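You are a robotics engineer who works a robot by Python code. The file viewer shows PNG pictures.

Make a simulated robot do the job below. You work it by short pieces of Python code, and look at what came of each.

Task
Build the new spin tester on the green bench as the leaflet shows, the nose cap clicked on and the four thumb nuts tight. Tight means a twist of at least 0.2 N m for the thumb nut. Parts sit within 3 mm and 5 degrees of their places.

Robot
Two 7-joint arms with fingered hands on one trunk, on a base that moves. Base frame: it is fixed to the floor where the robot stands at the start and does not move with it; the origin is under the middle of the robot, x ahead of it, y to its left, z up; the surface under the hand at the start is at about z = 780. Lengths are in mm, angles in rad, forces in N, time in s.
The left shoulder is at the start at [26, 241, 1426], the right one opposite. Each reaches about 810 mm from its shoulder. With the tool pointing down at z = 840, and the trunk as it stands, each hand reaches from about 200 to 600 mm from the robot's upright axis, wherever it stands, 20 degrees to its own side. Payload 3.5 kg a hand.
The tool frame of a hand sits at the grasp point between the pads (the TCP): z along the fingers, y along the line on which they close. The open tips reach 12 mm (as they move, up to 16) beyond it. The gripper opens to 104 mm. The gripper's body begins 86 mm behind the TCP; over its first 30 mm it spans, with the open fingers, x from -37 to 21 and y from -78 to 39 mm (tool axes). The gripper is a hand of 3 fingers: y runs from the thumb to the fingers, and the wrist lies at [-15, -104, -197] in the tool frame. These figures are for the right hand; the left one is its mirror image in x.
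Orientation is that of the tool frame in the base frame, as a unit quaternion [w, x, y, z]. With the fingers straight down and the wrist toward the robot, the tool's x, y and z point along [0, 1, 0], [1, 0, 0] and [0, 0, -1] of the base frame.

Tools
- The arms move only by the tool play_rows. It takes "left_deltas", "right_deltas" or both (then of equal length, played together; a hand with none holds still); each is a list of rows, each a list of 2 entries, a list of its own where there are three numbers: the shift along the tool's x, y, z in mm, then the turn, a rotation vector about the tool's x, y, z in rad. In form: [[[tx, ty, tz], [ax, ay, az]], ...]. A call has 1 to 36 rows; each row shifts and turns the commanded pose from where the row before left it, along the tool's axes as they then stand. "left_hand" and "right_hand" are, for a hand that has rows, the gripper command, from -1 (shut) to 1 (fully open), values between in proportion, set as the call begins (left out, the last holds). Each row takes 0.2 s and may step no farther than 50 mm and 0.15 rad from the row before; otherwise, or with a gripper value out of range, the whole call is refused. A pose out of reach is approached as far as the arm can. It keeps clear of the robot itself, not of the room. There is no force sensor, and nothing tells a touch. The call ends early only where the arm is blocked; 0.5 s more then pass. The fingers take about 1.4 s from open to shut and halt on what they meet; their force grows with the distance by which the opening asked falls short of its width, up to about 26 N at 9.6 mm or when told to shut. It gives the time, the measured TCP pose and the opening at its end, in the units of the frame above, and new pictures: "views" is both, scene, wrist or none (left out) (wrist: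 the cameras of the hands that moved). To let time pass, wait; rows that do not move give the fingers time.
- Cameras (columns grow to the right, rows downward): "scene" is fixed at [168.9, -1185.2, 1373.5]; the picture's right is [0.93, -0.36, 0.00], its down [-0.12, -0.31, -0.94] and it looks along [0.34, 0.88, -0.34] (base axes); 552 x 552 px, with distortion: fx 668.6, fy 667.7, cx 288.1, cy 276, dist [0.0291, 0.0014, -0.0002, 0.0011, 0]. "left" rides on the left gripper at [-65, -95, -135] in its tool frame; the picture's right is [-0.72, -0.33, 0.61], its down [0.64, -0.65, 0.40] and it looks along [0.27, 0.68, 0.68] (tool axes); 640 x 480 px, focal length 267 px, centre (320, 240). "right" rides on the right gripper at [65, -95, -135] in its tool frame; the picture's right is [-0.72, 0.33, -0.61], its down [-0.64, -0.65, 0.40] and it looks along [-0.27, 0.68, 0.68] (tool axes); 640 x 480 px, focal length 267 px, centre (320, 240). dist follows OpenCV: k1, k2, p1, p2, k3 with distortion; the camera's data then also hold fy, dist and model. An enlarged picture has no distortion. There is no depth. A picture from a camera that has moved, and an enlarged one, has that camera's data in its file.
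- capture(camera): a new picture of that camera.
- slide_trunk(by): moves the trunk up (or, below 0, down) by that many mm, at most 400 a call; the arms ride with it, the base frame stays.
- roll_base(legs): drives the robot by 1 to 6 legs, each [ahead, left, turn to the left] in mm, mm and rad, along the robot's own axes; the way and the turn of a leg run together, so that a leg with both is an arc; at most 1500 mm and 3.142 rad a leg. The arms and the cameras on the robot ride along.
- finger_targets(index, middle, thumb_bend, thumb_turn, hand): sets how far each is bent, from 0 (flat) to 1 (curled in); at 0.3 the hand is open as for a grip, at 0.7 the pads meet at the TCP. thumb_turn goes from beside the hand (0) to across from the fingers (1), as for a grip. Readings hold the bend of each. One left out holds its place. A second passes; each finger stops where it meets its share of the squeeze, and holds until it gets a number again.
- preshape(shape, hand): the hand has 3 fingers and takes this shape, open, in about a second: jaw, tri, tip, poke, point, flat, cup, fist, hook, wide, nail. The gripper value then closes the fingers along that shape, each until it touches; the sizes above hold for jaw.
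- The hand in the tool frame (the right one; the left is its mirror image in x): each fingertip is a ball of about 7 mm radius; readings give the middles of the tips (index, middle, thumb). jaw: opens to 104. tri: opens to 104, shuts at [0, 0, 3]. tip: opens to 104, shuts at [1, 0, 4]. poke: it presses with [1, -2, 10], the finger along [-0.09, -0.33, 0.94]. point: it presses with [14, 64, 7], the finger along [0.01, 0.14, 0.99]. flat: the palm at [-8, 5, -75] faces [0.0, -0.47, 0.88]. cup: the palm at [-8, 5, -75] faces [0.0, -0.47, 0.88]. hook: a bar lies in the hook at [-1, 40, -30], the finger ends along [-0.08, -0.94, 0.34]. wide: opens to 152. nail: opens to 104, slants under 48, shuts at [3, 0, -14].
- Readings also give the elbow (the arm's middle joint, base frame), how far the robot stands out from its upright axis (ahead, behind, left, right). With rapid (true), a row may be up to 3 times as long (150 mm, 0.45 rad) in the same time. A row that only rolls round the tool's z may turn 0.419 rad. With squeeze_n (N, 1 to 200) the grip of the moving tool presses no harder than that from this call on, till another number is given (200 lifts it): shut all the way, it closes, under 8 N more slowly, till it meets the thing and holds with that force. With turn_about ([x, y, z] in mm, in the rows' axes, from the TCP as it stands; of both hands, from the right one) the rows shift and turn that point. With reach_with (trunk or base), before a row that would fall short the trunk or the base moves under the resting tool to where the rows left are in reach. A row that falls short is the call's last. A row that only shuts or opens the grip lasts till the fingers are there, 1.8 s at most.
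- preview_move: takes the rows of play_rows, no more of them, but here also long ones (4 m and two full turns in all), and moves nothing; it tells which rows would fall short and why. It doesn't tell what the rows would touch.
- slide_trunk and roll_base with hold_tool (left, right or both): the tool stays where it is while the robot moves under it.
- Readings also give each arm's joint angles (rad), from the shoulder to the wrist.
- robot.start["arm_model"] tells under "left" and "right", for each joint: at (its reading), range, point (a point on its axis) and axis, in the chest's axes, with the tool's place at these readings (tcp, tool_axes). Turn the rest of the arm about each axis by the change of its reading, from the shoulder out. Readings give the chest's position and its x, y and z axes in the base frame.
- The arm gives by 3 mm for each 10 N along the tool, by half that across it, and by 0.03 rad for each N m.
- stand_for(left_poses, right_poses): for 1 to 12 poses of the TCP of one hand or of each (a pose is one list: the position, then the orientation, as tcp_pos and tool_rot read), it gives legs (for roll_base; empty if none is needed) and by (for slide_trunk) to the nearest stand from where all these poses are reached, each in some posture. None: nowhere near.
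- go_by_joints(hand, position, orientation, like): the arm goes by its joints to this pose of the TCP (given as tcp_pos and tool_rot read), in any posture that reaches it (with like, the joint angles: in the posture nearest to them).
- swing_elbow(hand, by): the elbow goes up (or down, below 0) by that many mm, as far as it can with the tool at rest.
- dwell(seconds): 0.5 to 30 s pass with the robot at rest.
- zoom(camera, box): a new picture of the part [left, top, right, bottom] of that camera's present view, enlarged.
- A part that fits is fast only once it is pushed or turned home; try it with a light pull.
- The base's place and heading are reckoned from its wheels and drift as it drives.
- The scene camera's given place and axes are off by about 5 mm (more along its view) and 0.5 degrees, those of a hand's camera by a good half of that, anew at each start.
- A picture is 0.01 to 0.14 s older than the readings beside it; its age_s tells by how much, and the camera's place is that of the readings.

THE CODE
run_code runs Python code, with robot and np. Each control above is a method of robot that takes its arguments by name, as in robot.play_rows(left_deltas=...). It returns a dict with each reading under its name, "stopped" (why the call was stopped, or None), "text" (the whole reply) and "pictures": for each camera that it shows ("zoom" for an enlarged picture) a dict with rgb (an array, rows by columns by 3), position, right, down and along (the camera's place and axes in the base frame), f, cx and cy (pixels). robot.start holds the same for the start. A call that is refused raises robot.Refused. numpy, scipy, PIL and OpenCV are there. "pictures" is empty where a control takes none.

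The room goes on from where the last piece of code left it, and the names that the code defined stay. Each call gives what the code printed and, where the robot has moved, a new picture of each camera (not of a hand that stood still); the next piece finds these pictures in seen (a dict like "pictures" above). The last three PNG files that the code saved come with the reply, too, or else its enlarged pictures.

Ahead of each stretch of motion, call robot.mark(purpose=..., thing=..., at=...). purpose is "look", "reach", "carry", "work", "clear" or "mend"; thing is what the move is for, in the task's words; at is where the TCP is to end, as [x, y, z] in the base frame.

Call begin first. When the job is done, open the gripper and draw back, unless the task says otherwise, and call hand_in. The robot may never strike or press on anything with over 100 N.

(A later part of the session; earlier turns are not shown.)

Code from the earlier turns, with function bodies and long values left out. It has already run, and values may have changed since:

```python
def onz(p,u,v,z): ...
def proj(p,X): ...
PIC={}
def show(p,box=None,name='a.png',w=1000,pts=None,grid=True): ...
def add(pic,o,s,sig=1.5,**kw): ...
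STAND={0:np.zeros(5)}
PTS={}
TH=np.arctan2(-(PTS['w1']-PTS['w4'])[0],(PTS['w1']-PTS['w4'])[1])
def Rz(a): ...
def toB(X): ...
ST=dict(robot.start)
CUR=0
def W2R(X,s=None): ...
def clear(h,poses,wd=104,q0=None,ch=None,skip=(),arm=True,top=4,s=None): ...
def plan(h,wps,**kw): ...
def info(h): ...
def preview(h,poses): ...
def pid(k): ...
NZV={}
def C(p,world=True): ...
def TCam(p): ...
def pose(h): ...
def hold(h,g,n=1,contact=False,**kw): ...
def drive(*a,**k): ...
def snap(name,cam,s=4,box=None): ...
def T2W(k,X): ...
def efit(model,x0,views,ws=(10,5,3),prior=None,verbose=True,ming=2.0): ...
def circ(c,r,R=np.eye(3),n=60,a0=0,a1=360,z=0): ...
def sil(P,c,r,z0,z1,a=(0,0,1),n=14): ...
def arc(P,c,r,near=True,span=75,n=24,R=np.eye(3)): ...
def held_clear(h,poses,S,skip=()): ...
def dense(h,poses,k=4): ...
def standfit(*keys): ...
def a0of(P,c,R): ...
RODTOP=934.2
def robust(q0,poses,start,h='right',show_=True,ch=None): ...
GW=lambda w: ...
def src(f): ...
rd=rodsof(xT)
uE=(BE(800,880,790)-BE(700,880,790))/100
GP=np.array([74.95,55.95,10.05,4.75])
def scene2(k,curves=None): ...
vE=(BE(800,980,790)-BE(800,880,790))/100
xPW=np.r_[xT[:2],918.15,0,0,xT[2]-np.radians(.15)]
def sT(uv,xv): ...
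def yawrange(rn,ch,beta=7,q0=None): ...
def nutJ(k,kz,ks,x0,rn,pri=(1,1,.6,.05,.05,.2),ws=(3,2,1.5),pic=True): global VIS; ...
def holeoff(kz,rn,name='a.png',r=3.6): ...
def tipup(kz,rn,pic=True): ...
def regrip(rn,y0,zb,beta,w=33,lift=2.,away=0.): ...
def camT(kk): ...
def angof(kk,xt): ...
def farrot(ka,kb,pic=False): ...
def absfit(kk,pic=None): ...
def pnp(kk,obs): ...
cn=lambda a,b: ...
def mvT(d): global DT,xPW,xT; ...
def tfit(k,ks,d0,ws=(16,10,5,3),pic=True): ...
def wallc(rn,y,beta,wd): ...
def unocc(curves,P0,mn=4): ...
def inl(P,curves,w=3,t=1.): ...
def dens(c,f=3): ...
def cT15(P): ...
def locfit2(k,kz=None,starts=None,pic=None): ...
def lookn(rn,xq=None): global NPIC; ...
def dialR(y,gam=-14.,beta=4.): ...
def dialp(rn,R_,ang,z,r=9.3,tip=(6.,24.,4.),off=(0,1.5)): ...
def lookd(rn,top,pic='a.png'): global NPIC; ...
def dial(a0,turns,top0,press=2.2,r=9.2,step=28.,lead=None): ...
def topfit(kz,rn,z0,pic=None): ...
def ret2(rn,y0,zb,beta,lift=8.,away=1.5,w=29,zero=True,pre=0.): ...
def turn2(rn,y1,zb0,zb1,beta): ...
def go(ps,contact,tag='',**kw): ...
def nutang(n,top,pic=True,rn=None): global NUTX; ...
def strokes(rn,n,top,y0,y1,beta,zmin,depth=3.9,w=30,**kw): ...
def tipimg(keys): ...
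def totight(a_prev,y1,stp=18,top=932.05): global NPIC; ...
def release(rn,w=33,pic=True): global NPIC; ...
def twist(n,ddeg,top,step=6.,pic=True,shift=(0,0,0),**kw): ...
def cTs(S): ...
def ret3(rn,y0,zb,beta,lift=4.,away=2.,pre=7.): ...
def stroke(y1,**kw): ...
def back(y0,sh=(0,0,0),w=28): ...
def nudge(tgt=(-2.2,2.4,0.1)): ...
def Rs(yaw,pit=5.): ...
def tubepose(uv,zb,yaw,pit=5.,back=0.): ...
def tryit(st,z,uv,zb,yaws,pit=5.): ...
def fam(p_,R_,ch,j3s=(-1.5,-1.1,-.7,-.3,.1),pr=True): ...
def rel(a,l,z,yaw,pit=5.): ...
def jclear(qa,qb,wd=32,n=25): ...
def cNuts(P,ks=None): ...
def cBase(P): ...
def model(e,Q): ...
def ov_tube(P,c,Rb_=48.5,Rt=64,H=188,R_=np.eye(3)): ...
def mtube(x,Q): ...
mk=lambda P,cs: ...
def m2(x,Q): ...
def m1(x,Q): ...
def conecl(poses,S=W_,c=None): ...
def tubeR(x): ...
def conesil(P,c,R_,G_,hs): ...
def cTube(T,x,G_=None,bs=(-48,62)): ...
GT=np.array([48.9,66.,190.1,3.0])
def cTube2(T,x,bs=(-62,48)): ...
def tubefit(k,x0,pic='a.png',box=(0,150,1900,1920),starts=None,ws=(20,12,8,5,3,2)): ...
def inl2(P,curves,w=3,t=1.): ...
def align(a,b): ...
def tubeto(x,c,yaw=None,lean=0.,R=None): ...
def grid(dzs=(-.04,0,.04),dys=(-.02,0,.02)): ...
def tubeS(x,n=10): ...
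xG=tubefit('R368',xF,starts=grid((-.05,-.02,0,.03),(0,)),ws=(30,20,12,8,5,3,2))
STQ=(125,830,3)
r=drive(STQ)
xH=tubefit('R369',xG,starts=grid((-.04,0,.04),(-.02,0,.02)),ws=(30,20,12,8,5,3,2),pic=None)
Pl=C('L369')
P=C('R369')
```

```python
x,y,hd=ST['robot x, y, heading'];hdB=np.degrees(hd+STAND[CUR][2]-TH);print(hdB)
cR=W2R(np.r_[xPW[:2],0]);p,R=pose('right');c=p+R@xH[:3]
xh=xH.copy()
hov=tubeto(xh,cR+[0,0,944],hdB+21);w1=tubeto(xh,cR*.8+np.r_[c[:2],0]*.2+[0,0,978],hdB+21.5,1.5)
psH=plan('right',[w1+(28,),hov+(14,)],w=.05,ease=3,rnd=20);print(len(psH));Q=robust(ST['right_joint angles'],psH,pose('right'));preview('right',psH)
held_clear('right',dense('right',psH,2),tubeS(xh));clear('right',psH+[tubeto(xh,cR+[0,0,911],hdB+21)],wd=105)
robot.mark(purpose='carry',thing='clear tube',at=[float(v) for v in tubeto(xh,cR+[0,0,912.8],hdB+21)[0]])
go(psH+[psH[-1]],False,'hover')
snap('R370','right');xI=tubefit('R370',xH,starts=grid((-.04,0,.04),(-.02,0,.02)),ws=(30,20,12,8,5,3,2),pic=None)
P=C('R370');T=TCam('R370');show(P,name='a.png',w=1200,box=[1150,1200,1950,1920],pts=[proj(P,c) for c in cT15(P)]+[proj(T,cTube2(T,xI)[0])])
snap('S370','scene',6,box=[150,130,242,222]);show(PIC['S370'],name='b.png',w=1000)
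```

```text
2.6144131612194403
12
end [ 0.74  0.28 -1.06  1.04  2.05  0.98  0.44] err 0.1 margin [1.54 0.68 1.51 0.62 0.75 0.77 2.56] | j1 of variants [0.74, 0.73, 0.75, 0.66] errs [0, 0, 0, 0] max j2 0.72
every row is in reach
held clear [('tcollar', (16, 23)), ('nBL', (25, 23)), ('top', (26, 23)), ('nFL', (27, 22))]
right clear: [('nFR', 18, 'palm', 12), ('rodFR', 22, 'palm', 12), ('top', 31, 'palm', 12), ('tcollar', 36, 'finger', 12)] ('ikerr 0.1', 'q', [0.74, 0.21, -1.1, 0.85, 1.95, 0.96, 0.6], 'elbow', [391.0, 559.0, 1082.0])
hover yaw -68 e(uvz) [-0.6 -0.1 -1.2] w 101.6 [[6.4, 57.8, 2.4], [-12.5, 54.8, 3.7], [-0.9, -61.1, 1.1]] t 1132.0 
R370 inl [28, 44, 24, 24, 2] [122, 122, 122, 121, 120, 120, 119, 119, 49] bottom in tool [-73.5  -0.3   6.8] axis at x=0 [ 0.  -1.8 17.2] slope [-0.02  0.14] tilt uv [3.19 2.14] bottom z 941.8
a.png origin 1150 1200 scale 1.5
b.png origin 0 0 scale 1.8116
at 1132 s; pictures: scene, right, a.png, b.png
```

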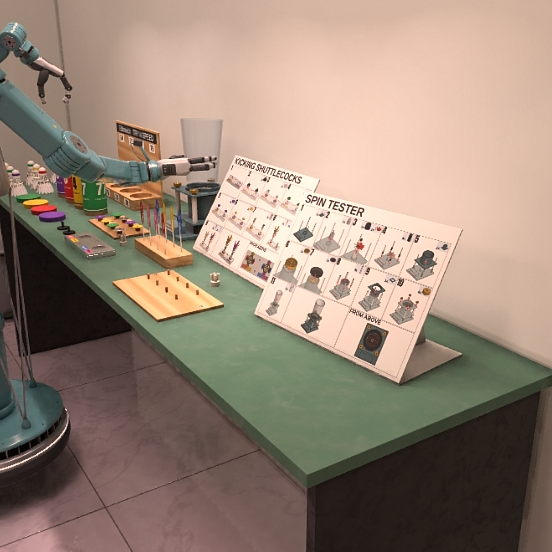

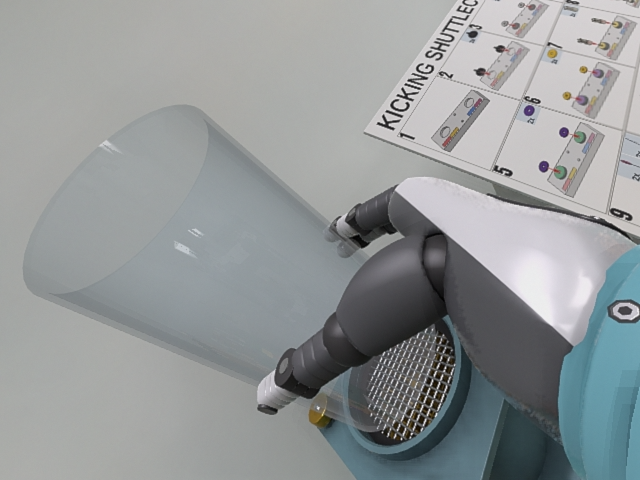

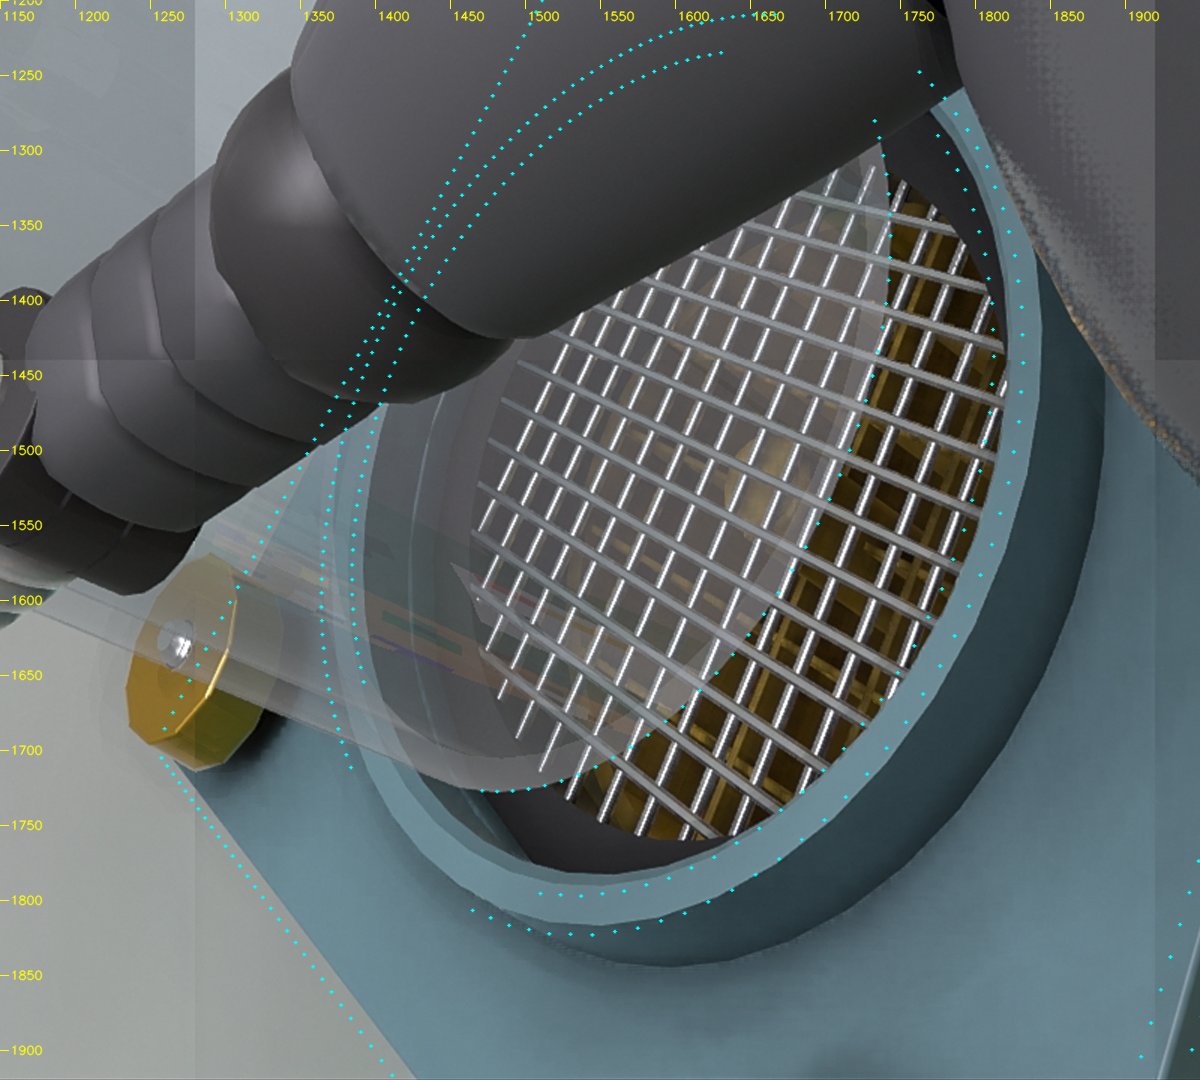

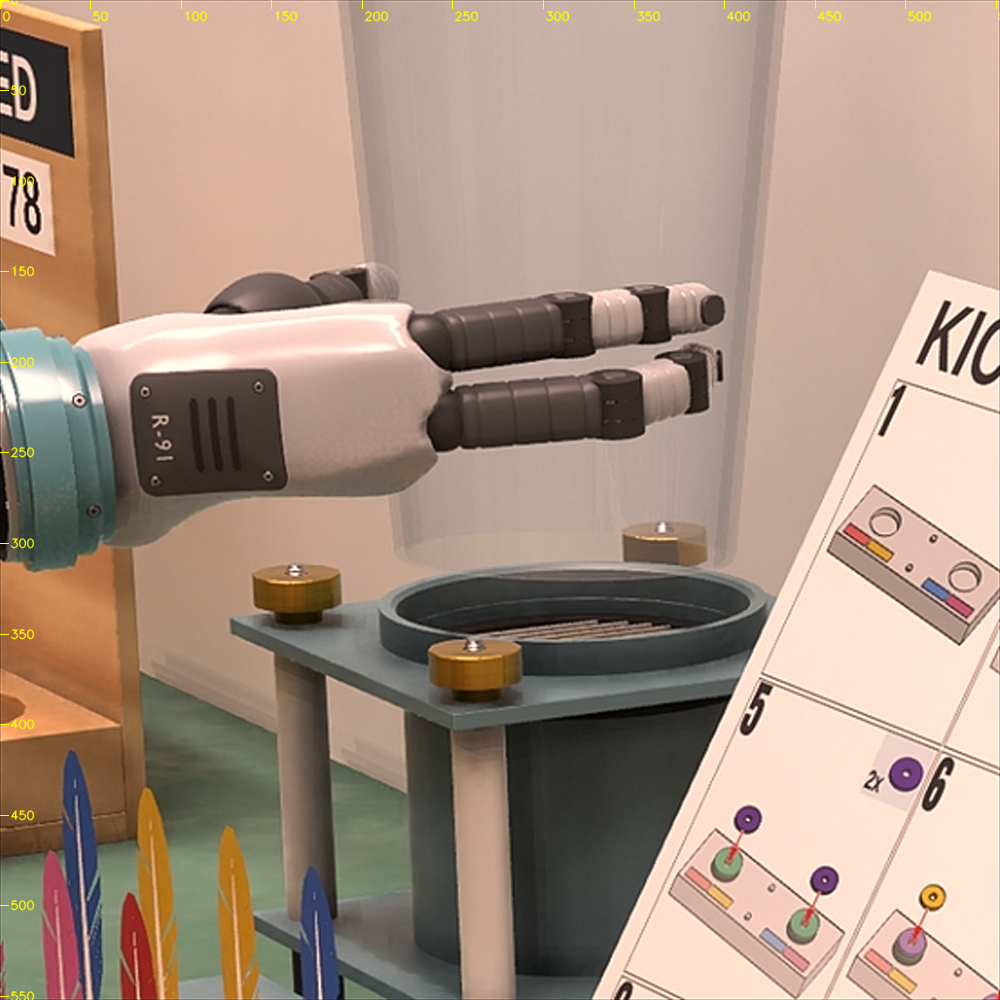

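```python
def colfit(k,e0=(0,0,0),pic='a.png',xt_=None):
    NZV.pop(pid(k),None);P=C(k);c=xPW[:3];R_=Rz(xPW[5]);a0_=a0of(P,c,R_);hw=GP[0]
    cur=[circ(c+[0,0,10.05],55.95,R_,50,a0_-125,a0_+45),circ(c+[0,0,10.05],52.66,R_,40,a0_-80,a0_+45),circ(c+[0,0,8.85],50.94,R_,30,a0_-150,a0_-85),circ(c,55.95,R_,30,a0_-55,a0_+25),
         np.linspace(c+R_@[hw-15,hw,0],c+R_@[-20,hw,0],30),np.linspace(c+R_@[-hw+.3,-10,0],c+R_@[-hw+.3,20,0],12),circ(np.r_[rd['BL'][:2],RODTOP],1.97,np.eye(3),12)]
    m=lambda e,Q:[c_+e for c_ in cur];res=[]
    for d in ([0,0,0],[-2,-1,0],[-2,-2,-1],[0,-2,-1],[-3,0,0],[-1,-1,-2]):
        e=efit(m,np.array(e0,float)+d,[P],ws=(16,10,6,3,2),verbose=False);res.append((inl2(P,m(e,P)),e))
    res.sort(key=lambda a:-sum(a[0]));n,e=res[0];print('collar off uvz',np.round([e@uE,e@vE,e[2]],2),n,[sum(r[0]) for r in res])
    pts=[proj(P,c_) for c_ in m(e,P)]
    if xt_ is not None:
        T=TCam(k);pts.append(proj(T,cTube2(T,xt_)[0]));f=T2W(k,xt_[:3]);d=f-(c+e);print('foot - collar centre uv',np.round([d@uE,d@vE],2),'foot z (tester scale) %.1f'%(d[2]+c[2]))
    if pic:show(P,name=pic,w=1200,box=[1150,1150,1990,1920],pts=pts)
    return e
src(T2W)
eC=colfit('R370',xt_=xI)
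def scenefit(ks,k,xt_,e,pic='b.png'):
    S=scene2(ks);c=xPW[:3];rt=np.r_[S['right'][:2],0];rt/=np.linalg.norm(rt);up=np.array([0,0,1.])
    cur=[arc(S,c+[0,0,10.05],55.95,True,88,40),arc(S,c+[0,0,10.05],55.95,False,88,40)]+sil(S,c,55.95,2,9,n=5)[1:]
    mc=lambda a,Q:[c_+a[0]*rt+a[1]*up for c_ in cur];a=efit(mc,[0,0.],[S],ws=(6,4,2),verbose=False)
    f=T2W(k,xt_[:3])-e+a[0]*rt+a[1]*up;R_=np.linalg.solve(np.eye(3),np.c_[[T2W(k,v)-T2W(k,np.zeros(3)) for v in tubeR(xt_).T]].T)
    ct=conesil(S,f,R_,GT,np.linspace(8,22,10))+conesil(S,f,R_,GT,np.linspace(105,140,14));mt=lambda b,Q:[c_+b[0]*rt for c_ in ct];b=efit(mt,[0.],[S],ws=(6,4,2),ming=1.,verbose=False)
    print('scene: collar',a.round(2),'tube further right than by the wrist picture %.2f'%b[0],'right in uv',np.round([rt@uE,rt@vE],2))
    if pic:show(S,name=pic,w=1000,pts=[proj(S,c_) for c_ in mc(a,S)+mt(b,S)+[circ(f+b[0]*rt,GT[0],R_,50)]])
scenefit('S370','R370',xI,eC)
```

```text
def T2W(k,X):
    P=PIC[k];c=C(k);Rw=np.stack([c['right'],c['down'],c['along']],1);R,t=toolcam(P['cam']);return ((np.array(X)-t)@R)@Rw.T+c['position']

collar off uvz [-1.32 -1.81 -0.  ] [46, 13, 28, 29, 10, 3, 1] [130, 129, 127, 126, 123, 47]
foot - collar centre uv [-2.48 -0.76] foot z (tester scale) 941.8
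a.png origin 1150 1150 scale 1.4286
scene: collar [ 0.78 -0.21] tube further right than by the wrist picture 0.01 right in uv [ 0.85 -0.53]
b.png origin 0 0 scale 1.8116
at 1132 s; pictures: a.png, b.png
```

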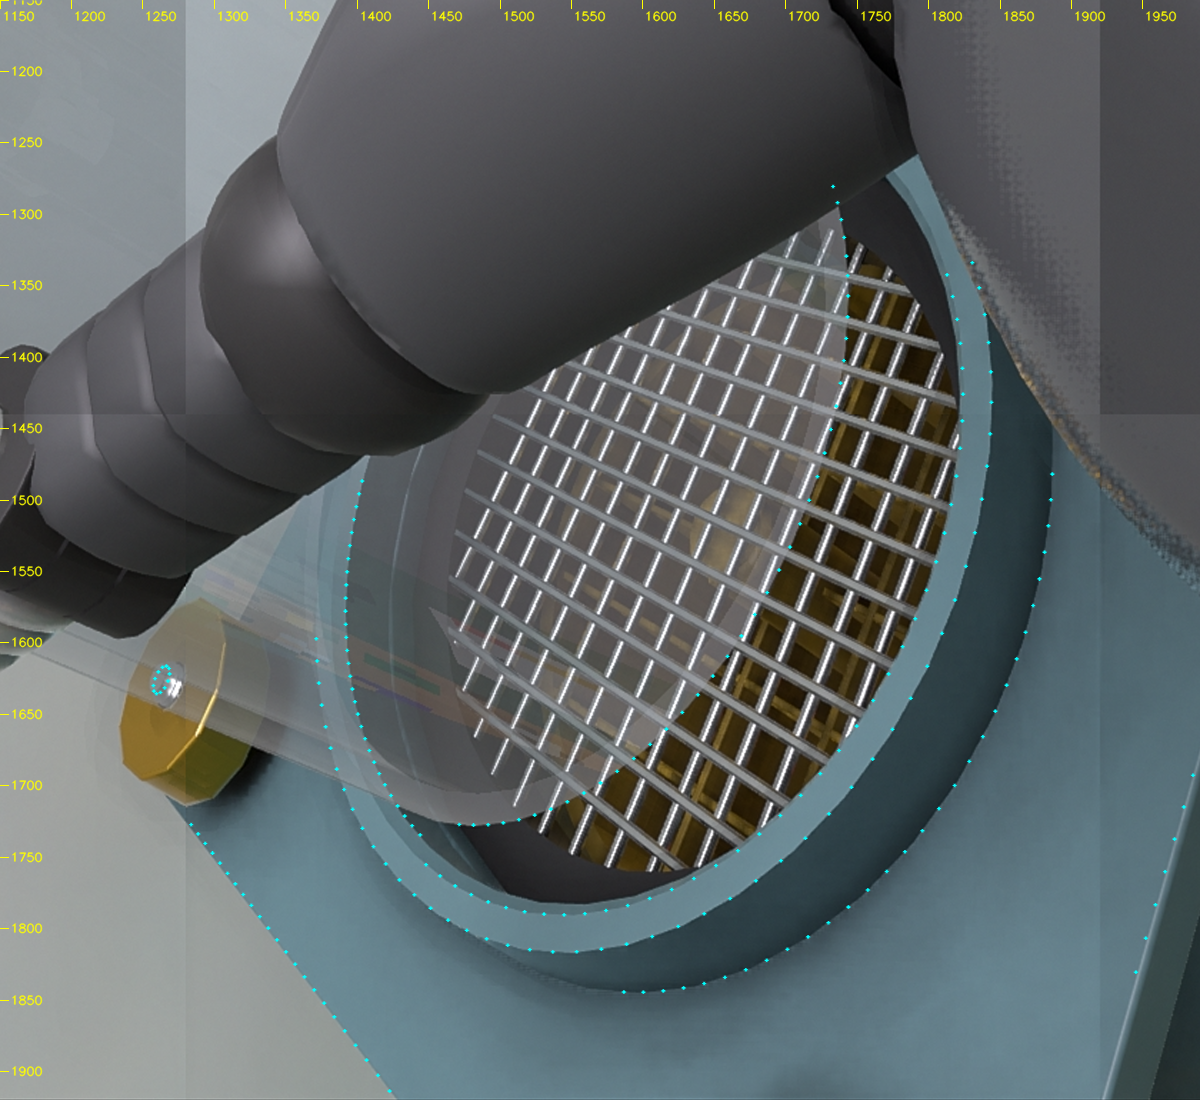

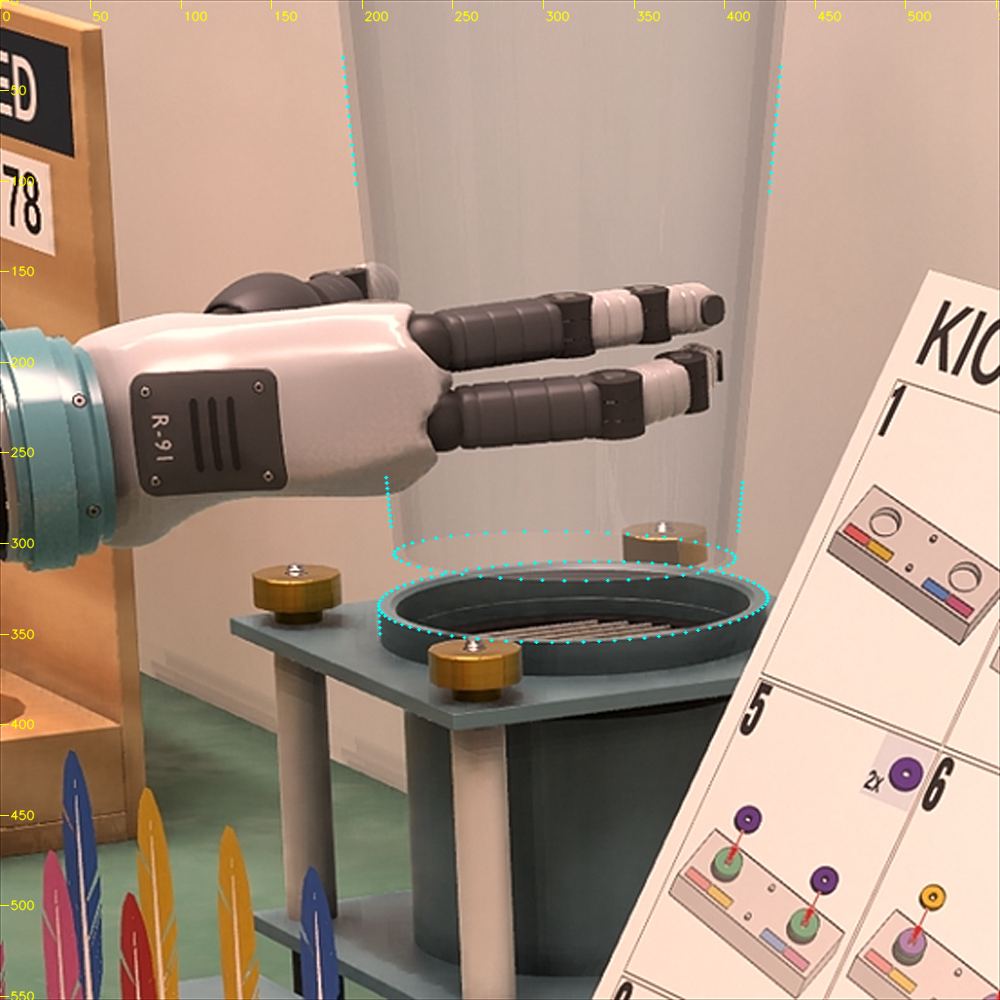

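```python
p,R=pose('right');f=T2W('R370',xI[:3]);dW=(xPW[:3]+eC)-f;dR=W2R(f+dW)-W2R(f);c=p+R@xI[:3];fw=np.r_[R[:2,2],0]
cI=np.r_[(c+dR+.4*fw)[:2],0];zoff=c[2]-941.8
w1=tubeto(xI,cI+[0,0,935+zoff]);w2=tubeto(xI,cI+[0,0,923+zoff]);fin=tubeto(xI,cI+[0,0,911+zoff])
psI=plan('right',[w1+(6,),w2+(6,)],w=.035,ease=1.5,rnd=2);print(len(psI),dR.round(1));clear('right',psI+[fin],wd=105);Q=robust(ST['right_joint angles'],psI+[fin],pose('right'))
go(psI+[psI[-1]],True,'enter')
snap('R371','right');xJ=tubefit('R371',xI,starts=grid((-.04,0,.04),(-.02,0,.02)),ws=(30,20,12,8,5,3,2),pic=None)
eC=colfit('R371',eC,xt_=xJ)
snap('S371','scene',6,box=[150,130,242,222]);show(PIC['S371'],name='b.png',w=1000)
```

```text
6 [  2.3   1.1 -23.7]
right clear: [('nFR', 13, 'palm', 6), ('rodFR', 18, 'palm', 6), ('top', 26, 'palm', 6), ('wFR', 33, 'palm', 6)] ('ikerr 0.1', 'q', [0.75, 0.17, -1.09, 0.76, 1.86, 0.98, 0.73], 'elbow', [392.0, 570.0, 1081.0])
end [ 0.75  0.17 -1.09  0.76  1.86  0.98  0.73] err 0.1 margin [1.87 0.57 1.48 0.72 0.84 1.02 2.27] | j1 of variants [0.75, 0.74, 0.75, 0.71] errs [0, 0, 0, 0] max j2 0.26
enter yaw -68 e(uvz) [ 0.3  0.4 -0.4] w 101.9 [[6.4, 57.8, 2.4], [-12.5, 54.8, 3.7], [0.9, -59.8, 0.8]] t 1133.5 
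R371 inl [11, 39, 22, 23, 7] [102, 101, 101, 98, 98, 98, 97, 96, 96] bottom in tool [-73.3  -0.8   6.5] axis at x=0 [ 0.  -1.8 16.8] slope [-0.01  0.14] tilt uv [ 0.03 -0.38] bottom z 923.2
collar off uvz [-1.76 -2.15 -1.47] [45, 24, 22, 30, 14, 1, 1] [137, 136, 136, 135, 133, 132]
foot - collar centre uv [0.33 0.84] foot z (tester scale) 924.7
a.png origin 1150 1150 scale 1.4286
b.png origin 0 0 scale 1.8116
at 1134 s; pictures: scene, right, a.png, b.png
```

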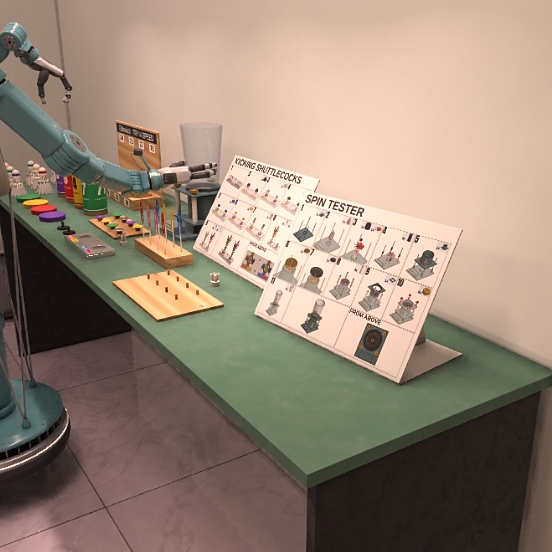

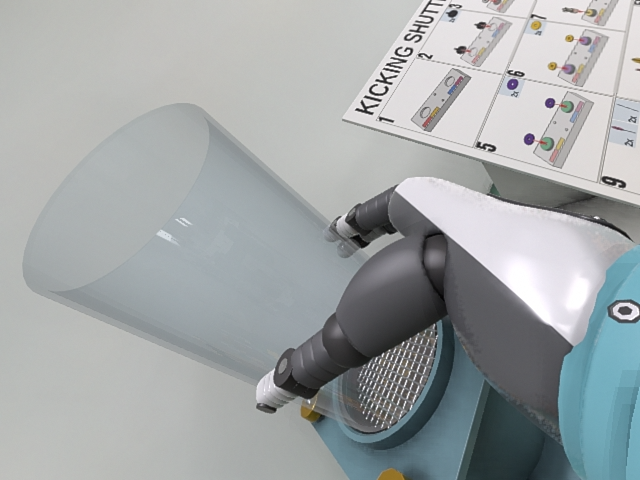

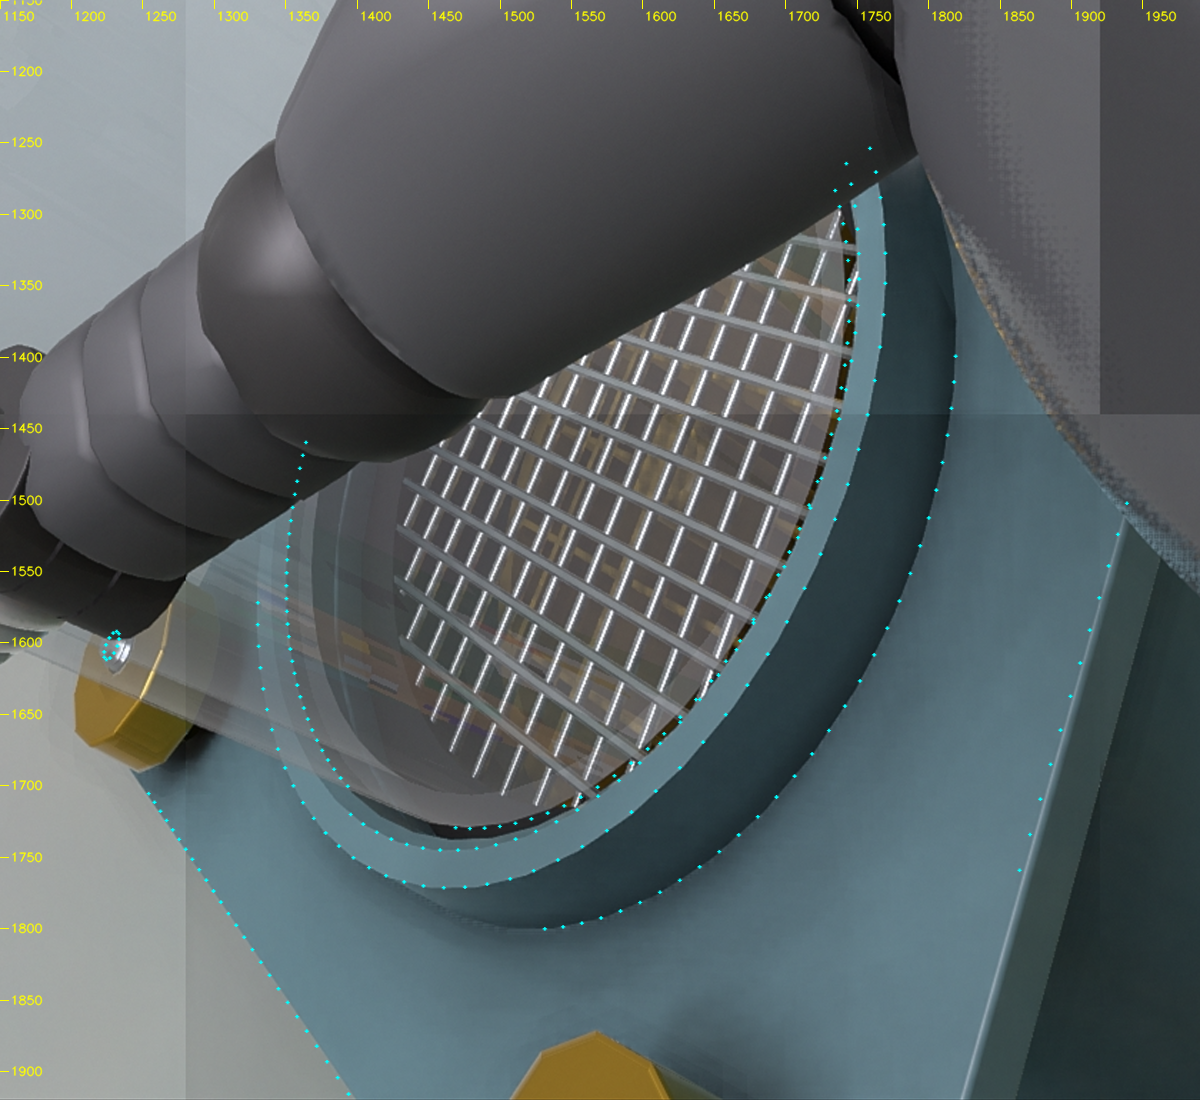

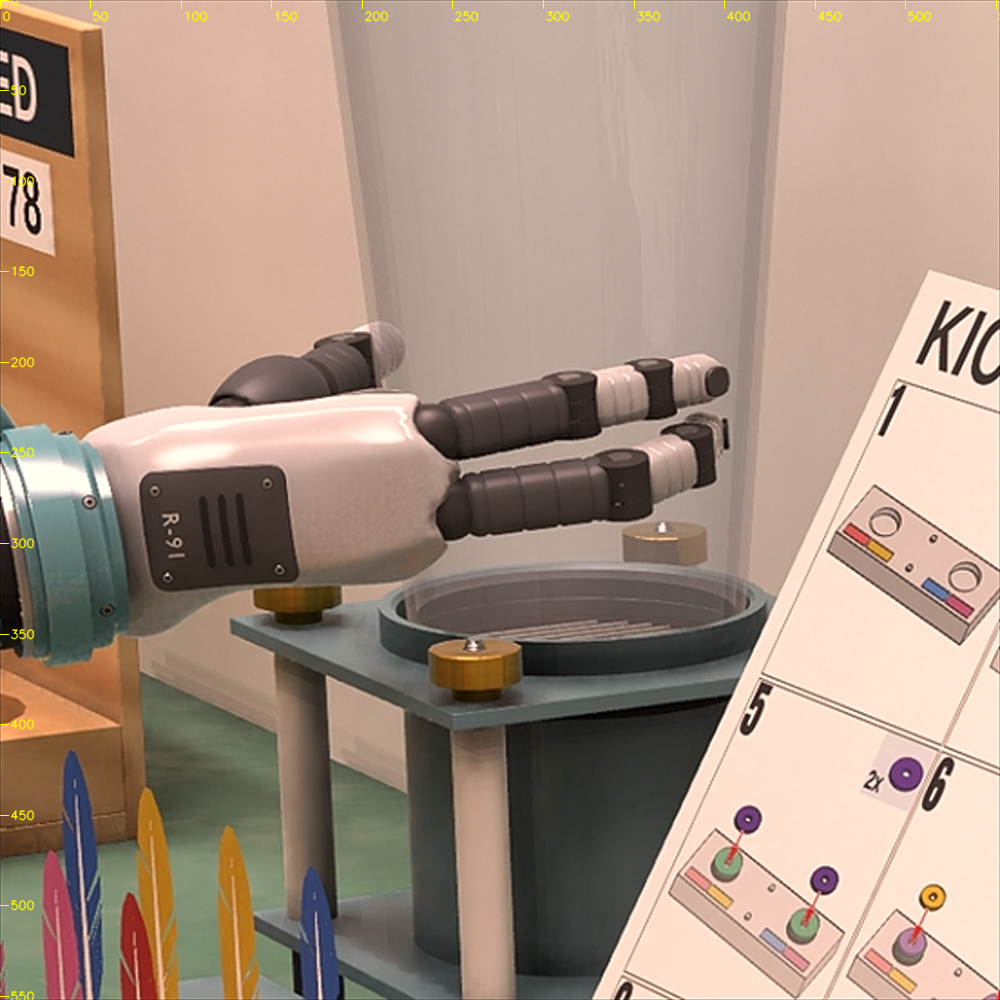

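```python
p,R=pose('right');d=-.3*uE-.6*vE
go([(p+d*.6+[0,0,-4],R),(p+d+[0,0,-9],R),(p+d+[0,0,-12.5],R),(p+d+[0,0,-14.2],R),(p+d+[0,0,-14.2],R)],True,'seat')
snap('R372','right');xK=tubefit('R372',xJ+[1,0,0,0,0],starts=grid((-.04,0,.04),(-.02,0,.02)),ws=(30,20,12,8,5,3,2),pic='c.png')
eC=colfit('R372',eC,xt_=xK)
snap('S372','scene',4,box=[125,100,263,238]);show(PIC['S372'],name='b.png',w=1000)
```

```text
seat yaw -68 e(uvz) [0.9 0.8 2. ] w 101.8 [[6.4, 57.8, 2.4], [-10.2, 54.3, 4.6], [1.8, -59.9, 0.9]] t 1134.6 
R372 inl [11, 27, 5, 23, 1] [67, 64, 59, 57, 57, 56, 55, 54, 54] bottom in tool [-72.4  -1.    4.5] axis at x=0 [ 0.  -2.3 15.9] slope [-0.02  0.16] tilt uv [0.82 0.18] bottom z 909.7
c.png origin 0 150 scale 0.6316
collar off uvz [-1.31 -2.55 -3.5 ] [43, 26, 16, 28, 13, 2, 3] [131, 130, 128, 127, 127, 126]
foot - collar centre uv [-2.39 -0.1 ] foot z (tester scale) 913.2
a.png origin 1150 1150 scale 1.4286
b.png origin 0 0 scale 1.8116
at 1135 s; pictures: scene, right, c.png, a.png, b.png
```

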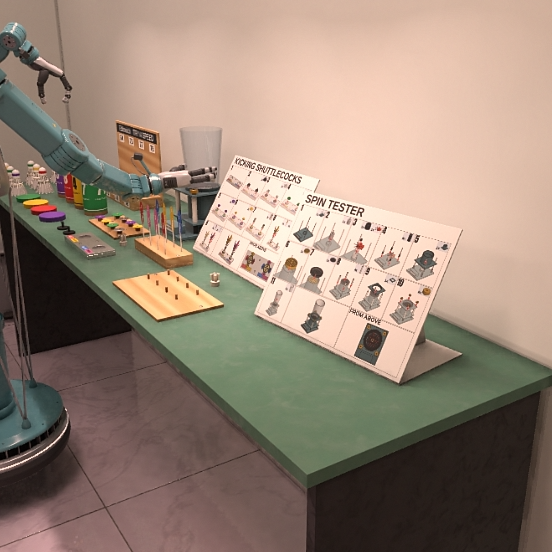

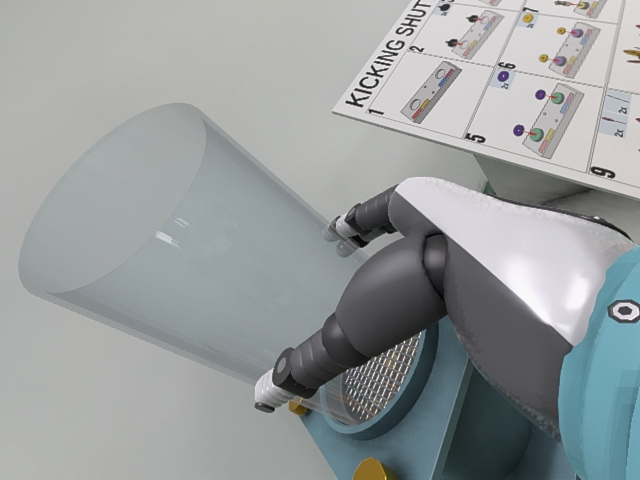

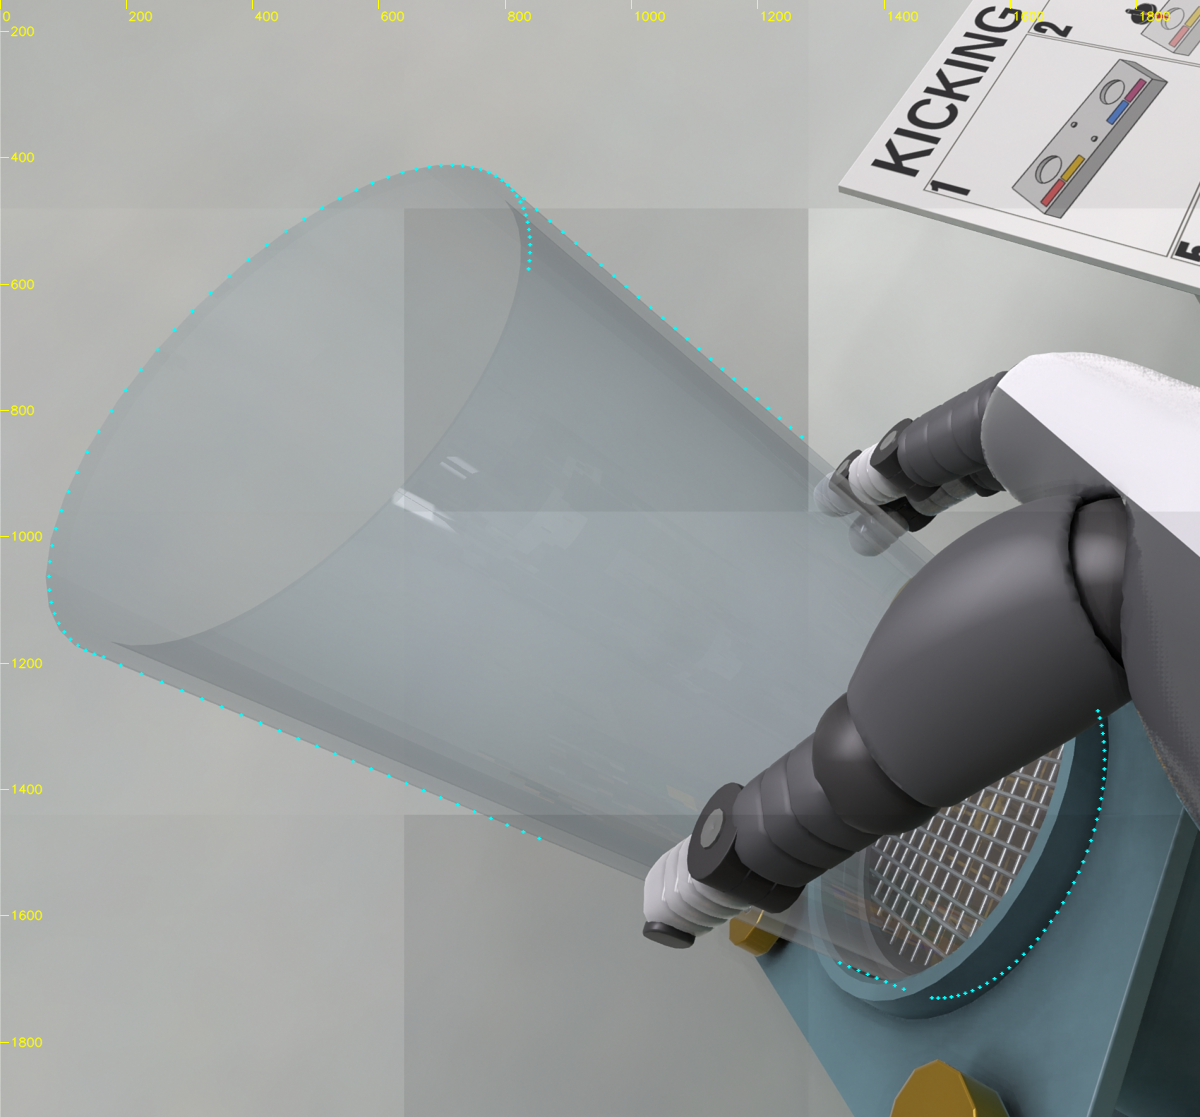

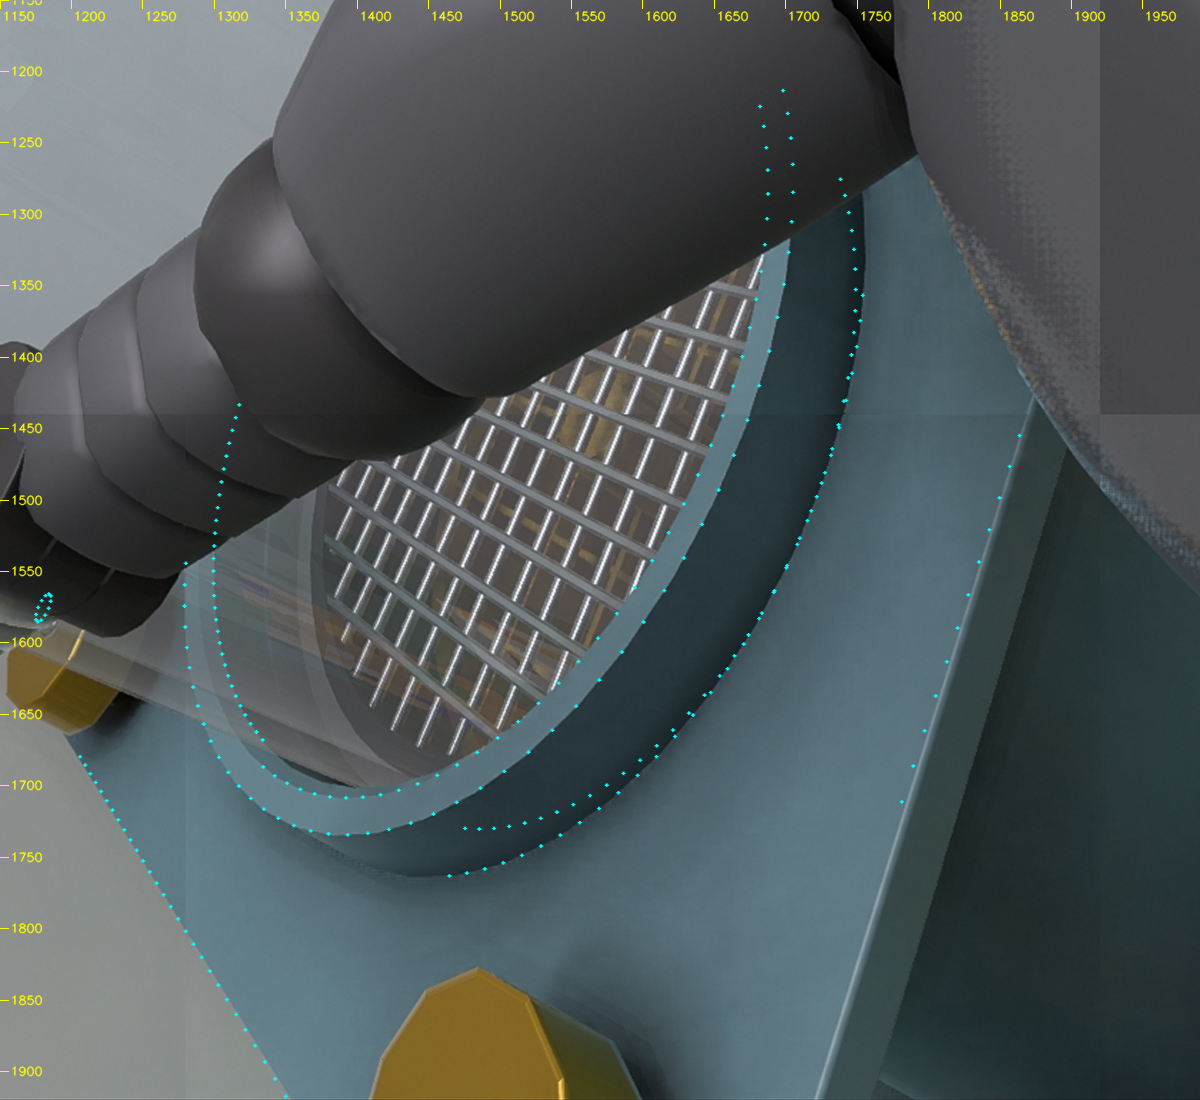

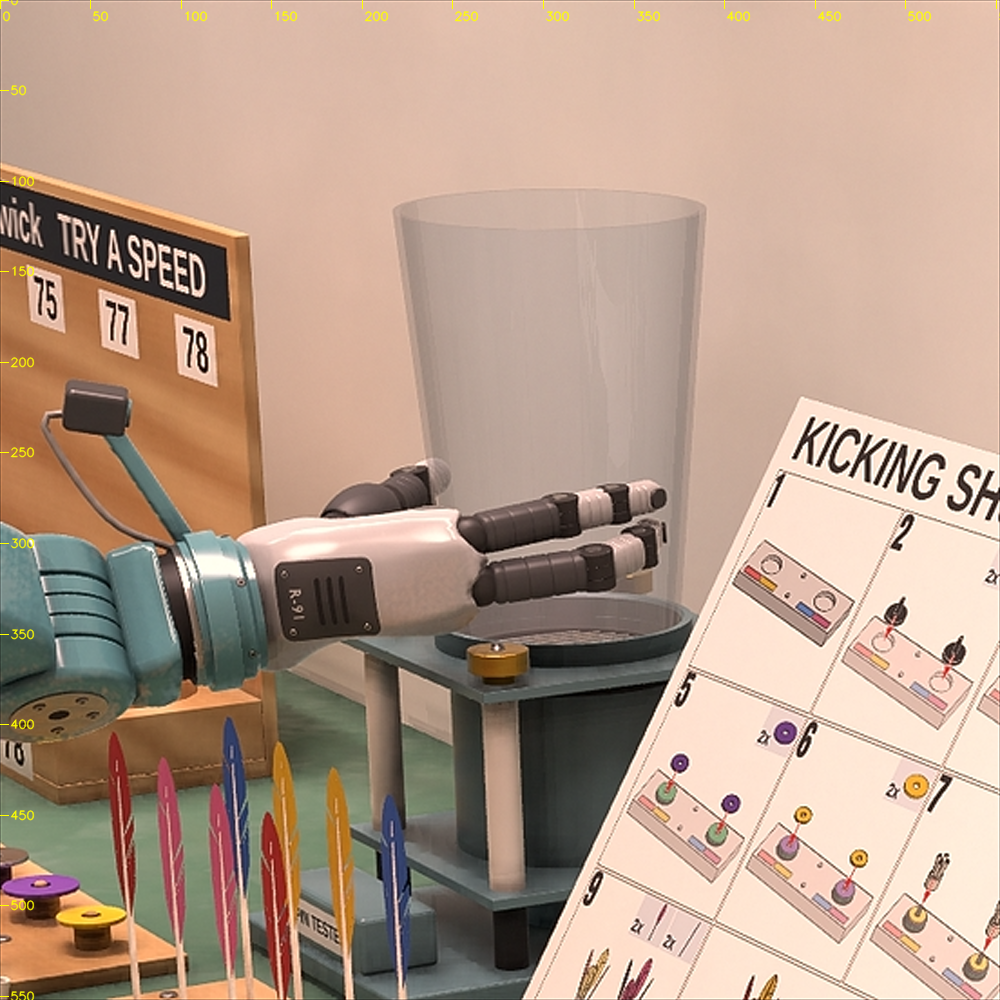

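```python
p,R=pose('right');fw=np.r_[R[:2,2],0];fw/=np.linalg.norm(fw)
pe=p-fw*150+[0,0,55];Re=Rs(hdB+22,0.)
psR=plan('right',[(p-fw*45+[0,0,12],R,18),(pe,Re,35)],ease=2.5)
cT=W2R(np.r_[xPW[:2],912.8])+W2R(eC)-W2R(np.zeros(3));cT[2]=912.8-2
print(len(psR),conecl([(p,R)]+psR));clear('right',dense('right',psR,2),wd=150);Q=robust(ST['right_joint angles'],psR,pose('right'))
robot.mark(purpose='clear',thing='clear tube',at=[float(v) for v in pe])
hold('right',GW(146),n=1,contact=True,squeeze_n=200)
print(ST['right_width'])
if ST['right_width']>130:go(psR+[psR[-1]],False,'back')
snap('R373','right');snap('S373','scene',4,box=[125,100,263,238]);show(PIC['S373'],name='b.png',w=1000);show(PIC['R373'],name='a.png',w=1280)
```

```text
9 [14, 16, 22, 31, 42, 60, 83, 106, 120, 125]
right clear: [('nFR', 13, 'palm', 0), ('rodFR', 19, 'palm', 0), ('top', 25, 'palm', 0), ('wFR', 32, 'palm', 0)] ('ikerr 0.0', 'q', [0.37, 0.71, -0.97, 1.84, 2.17, 1.16, 0.15], 'elbow', [287.0, 412.0, 1080.0])
end [ 0.37  0.71 -0.97  1.84  2.17  1.16  0.15] err 0.1 margin [1.52 0.56 1.49 0.67 0.69 0.84 2.25] | j1 of variants [0.37, 0.39, 0.34, 0.26] errs [0, 0, 0, 0] max j2 0.71
right meas-cmd [0.1 0.1 0.6] [ 0.26  0.19 -0.04]
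right t 1136.1 tcp [652.46 818.52 980.68] benchW [821.7 669.5 980.7] yaw/tilt [-68.13   1.2   98.08] w 145.0 q [0.744, 0.159, -1.073, 0.737, 1.843, 0.974, 0.747] elbowB [ 391.  574. 1084.] tips [[5.1, 79.6, -10.5], [-10.6, 80.3, -10.2], [1.1, -81.2, -11.6]]
145.0
back yaw -67 e(uvz) [ 1.3 -0.2  0.5] w 145.0 [[5.1, 79.6, -10.5], [-10.6, 80.3, -10.2], [1.1, -81.2, -11.6]] t 1138.1 
b.png origin 0 0 scale 1.8116
a.png origin 0 0 scale 0.5
at 1138 s; pictures: scene, right, b.png, a.png
```

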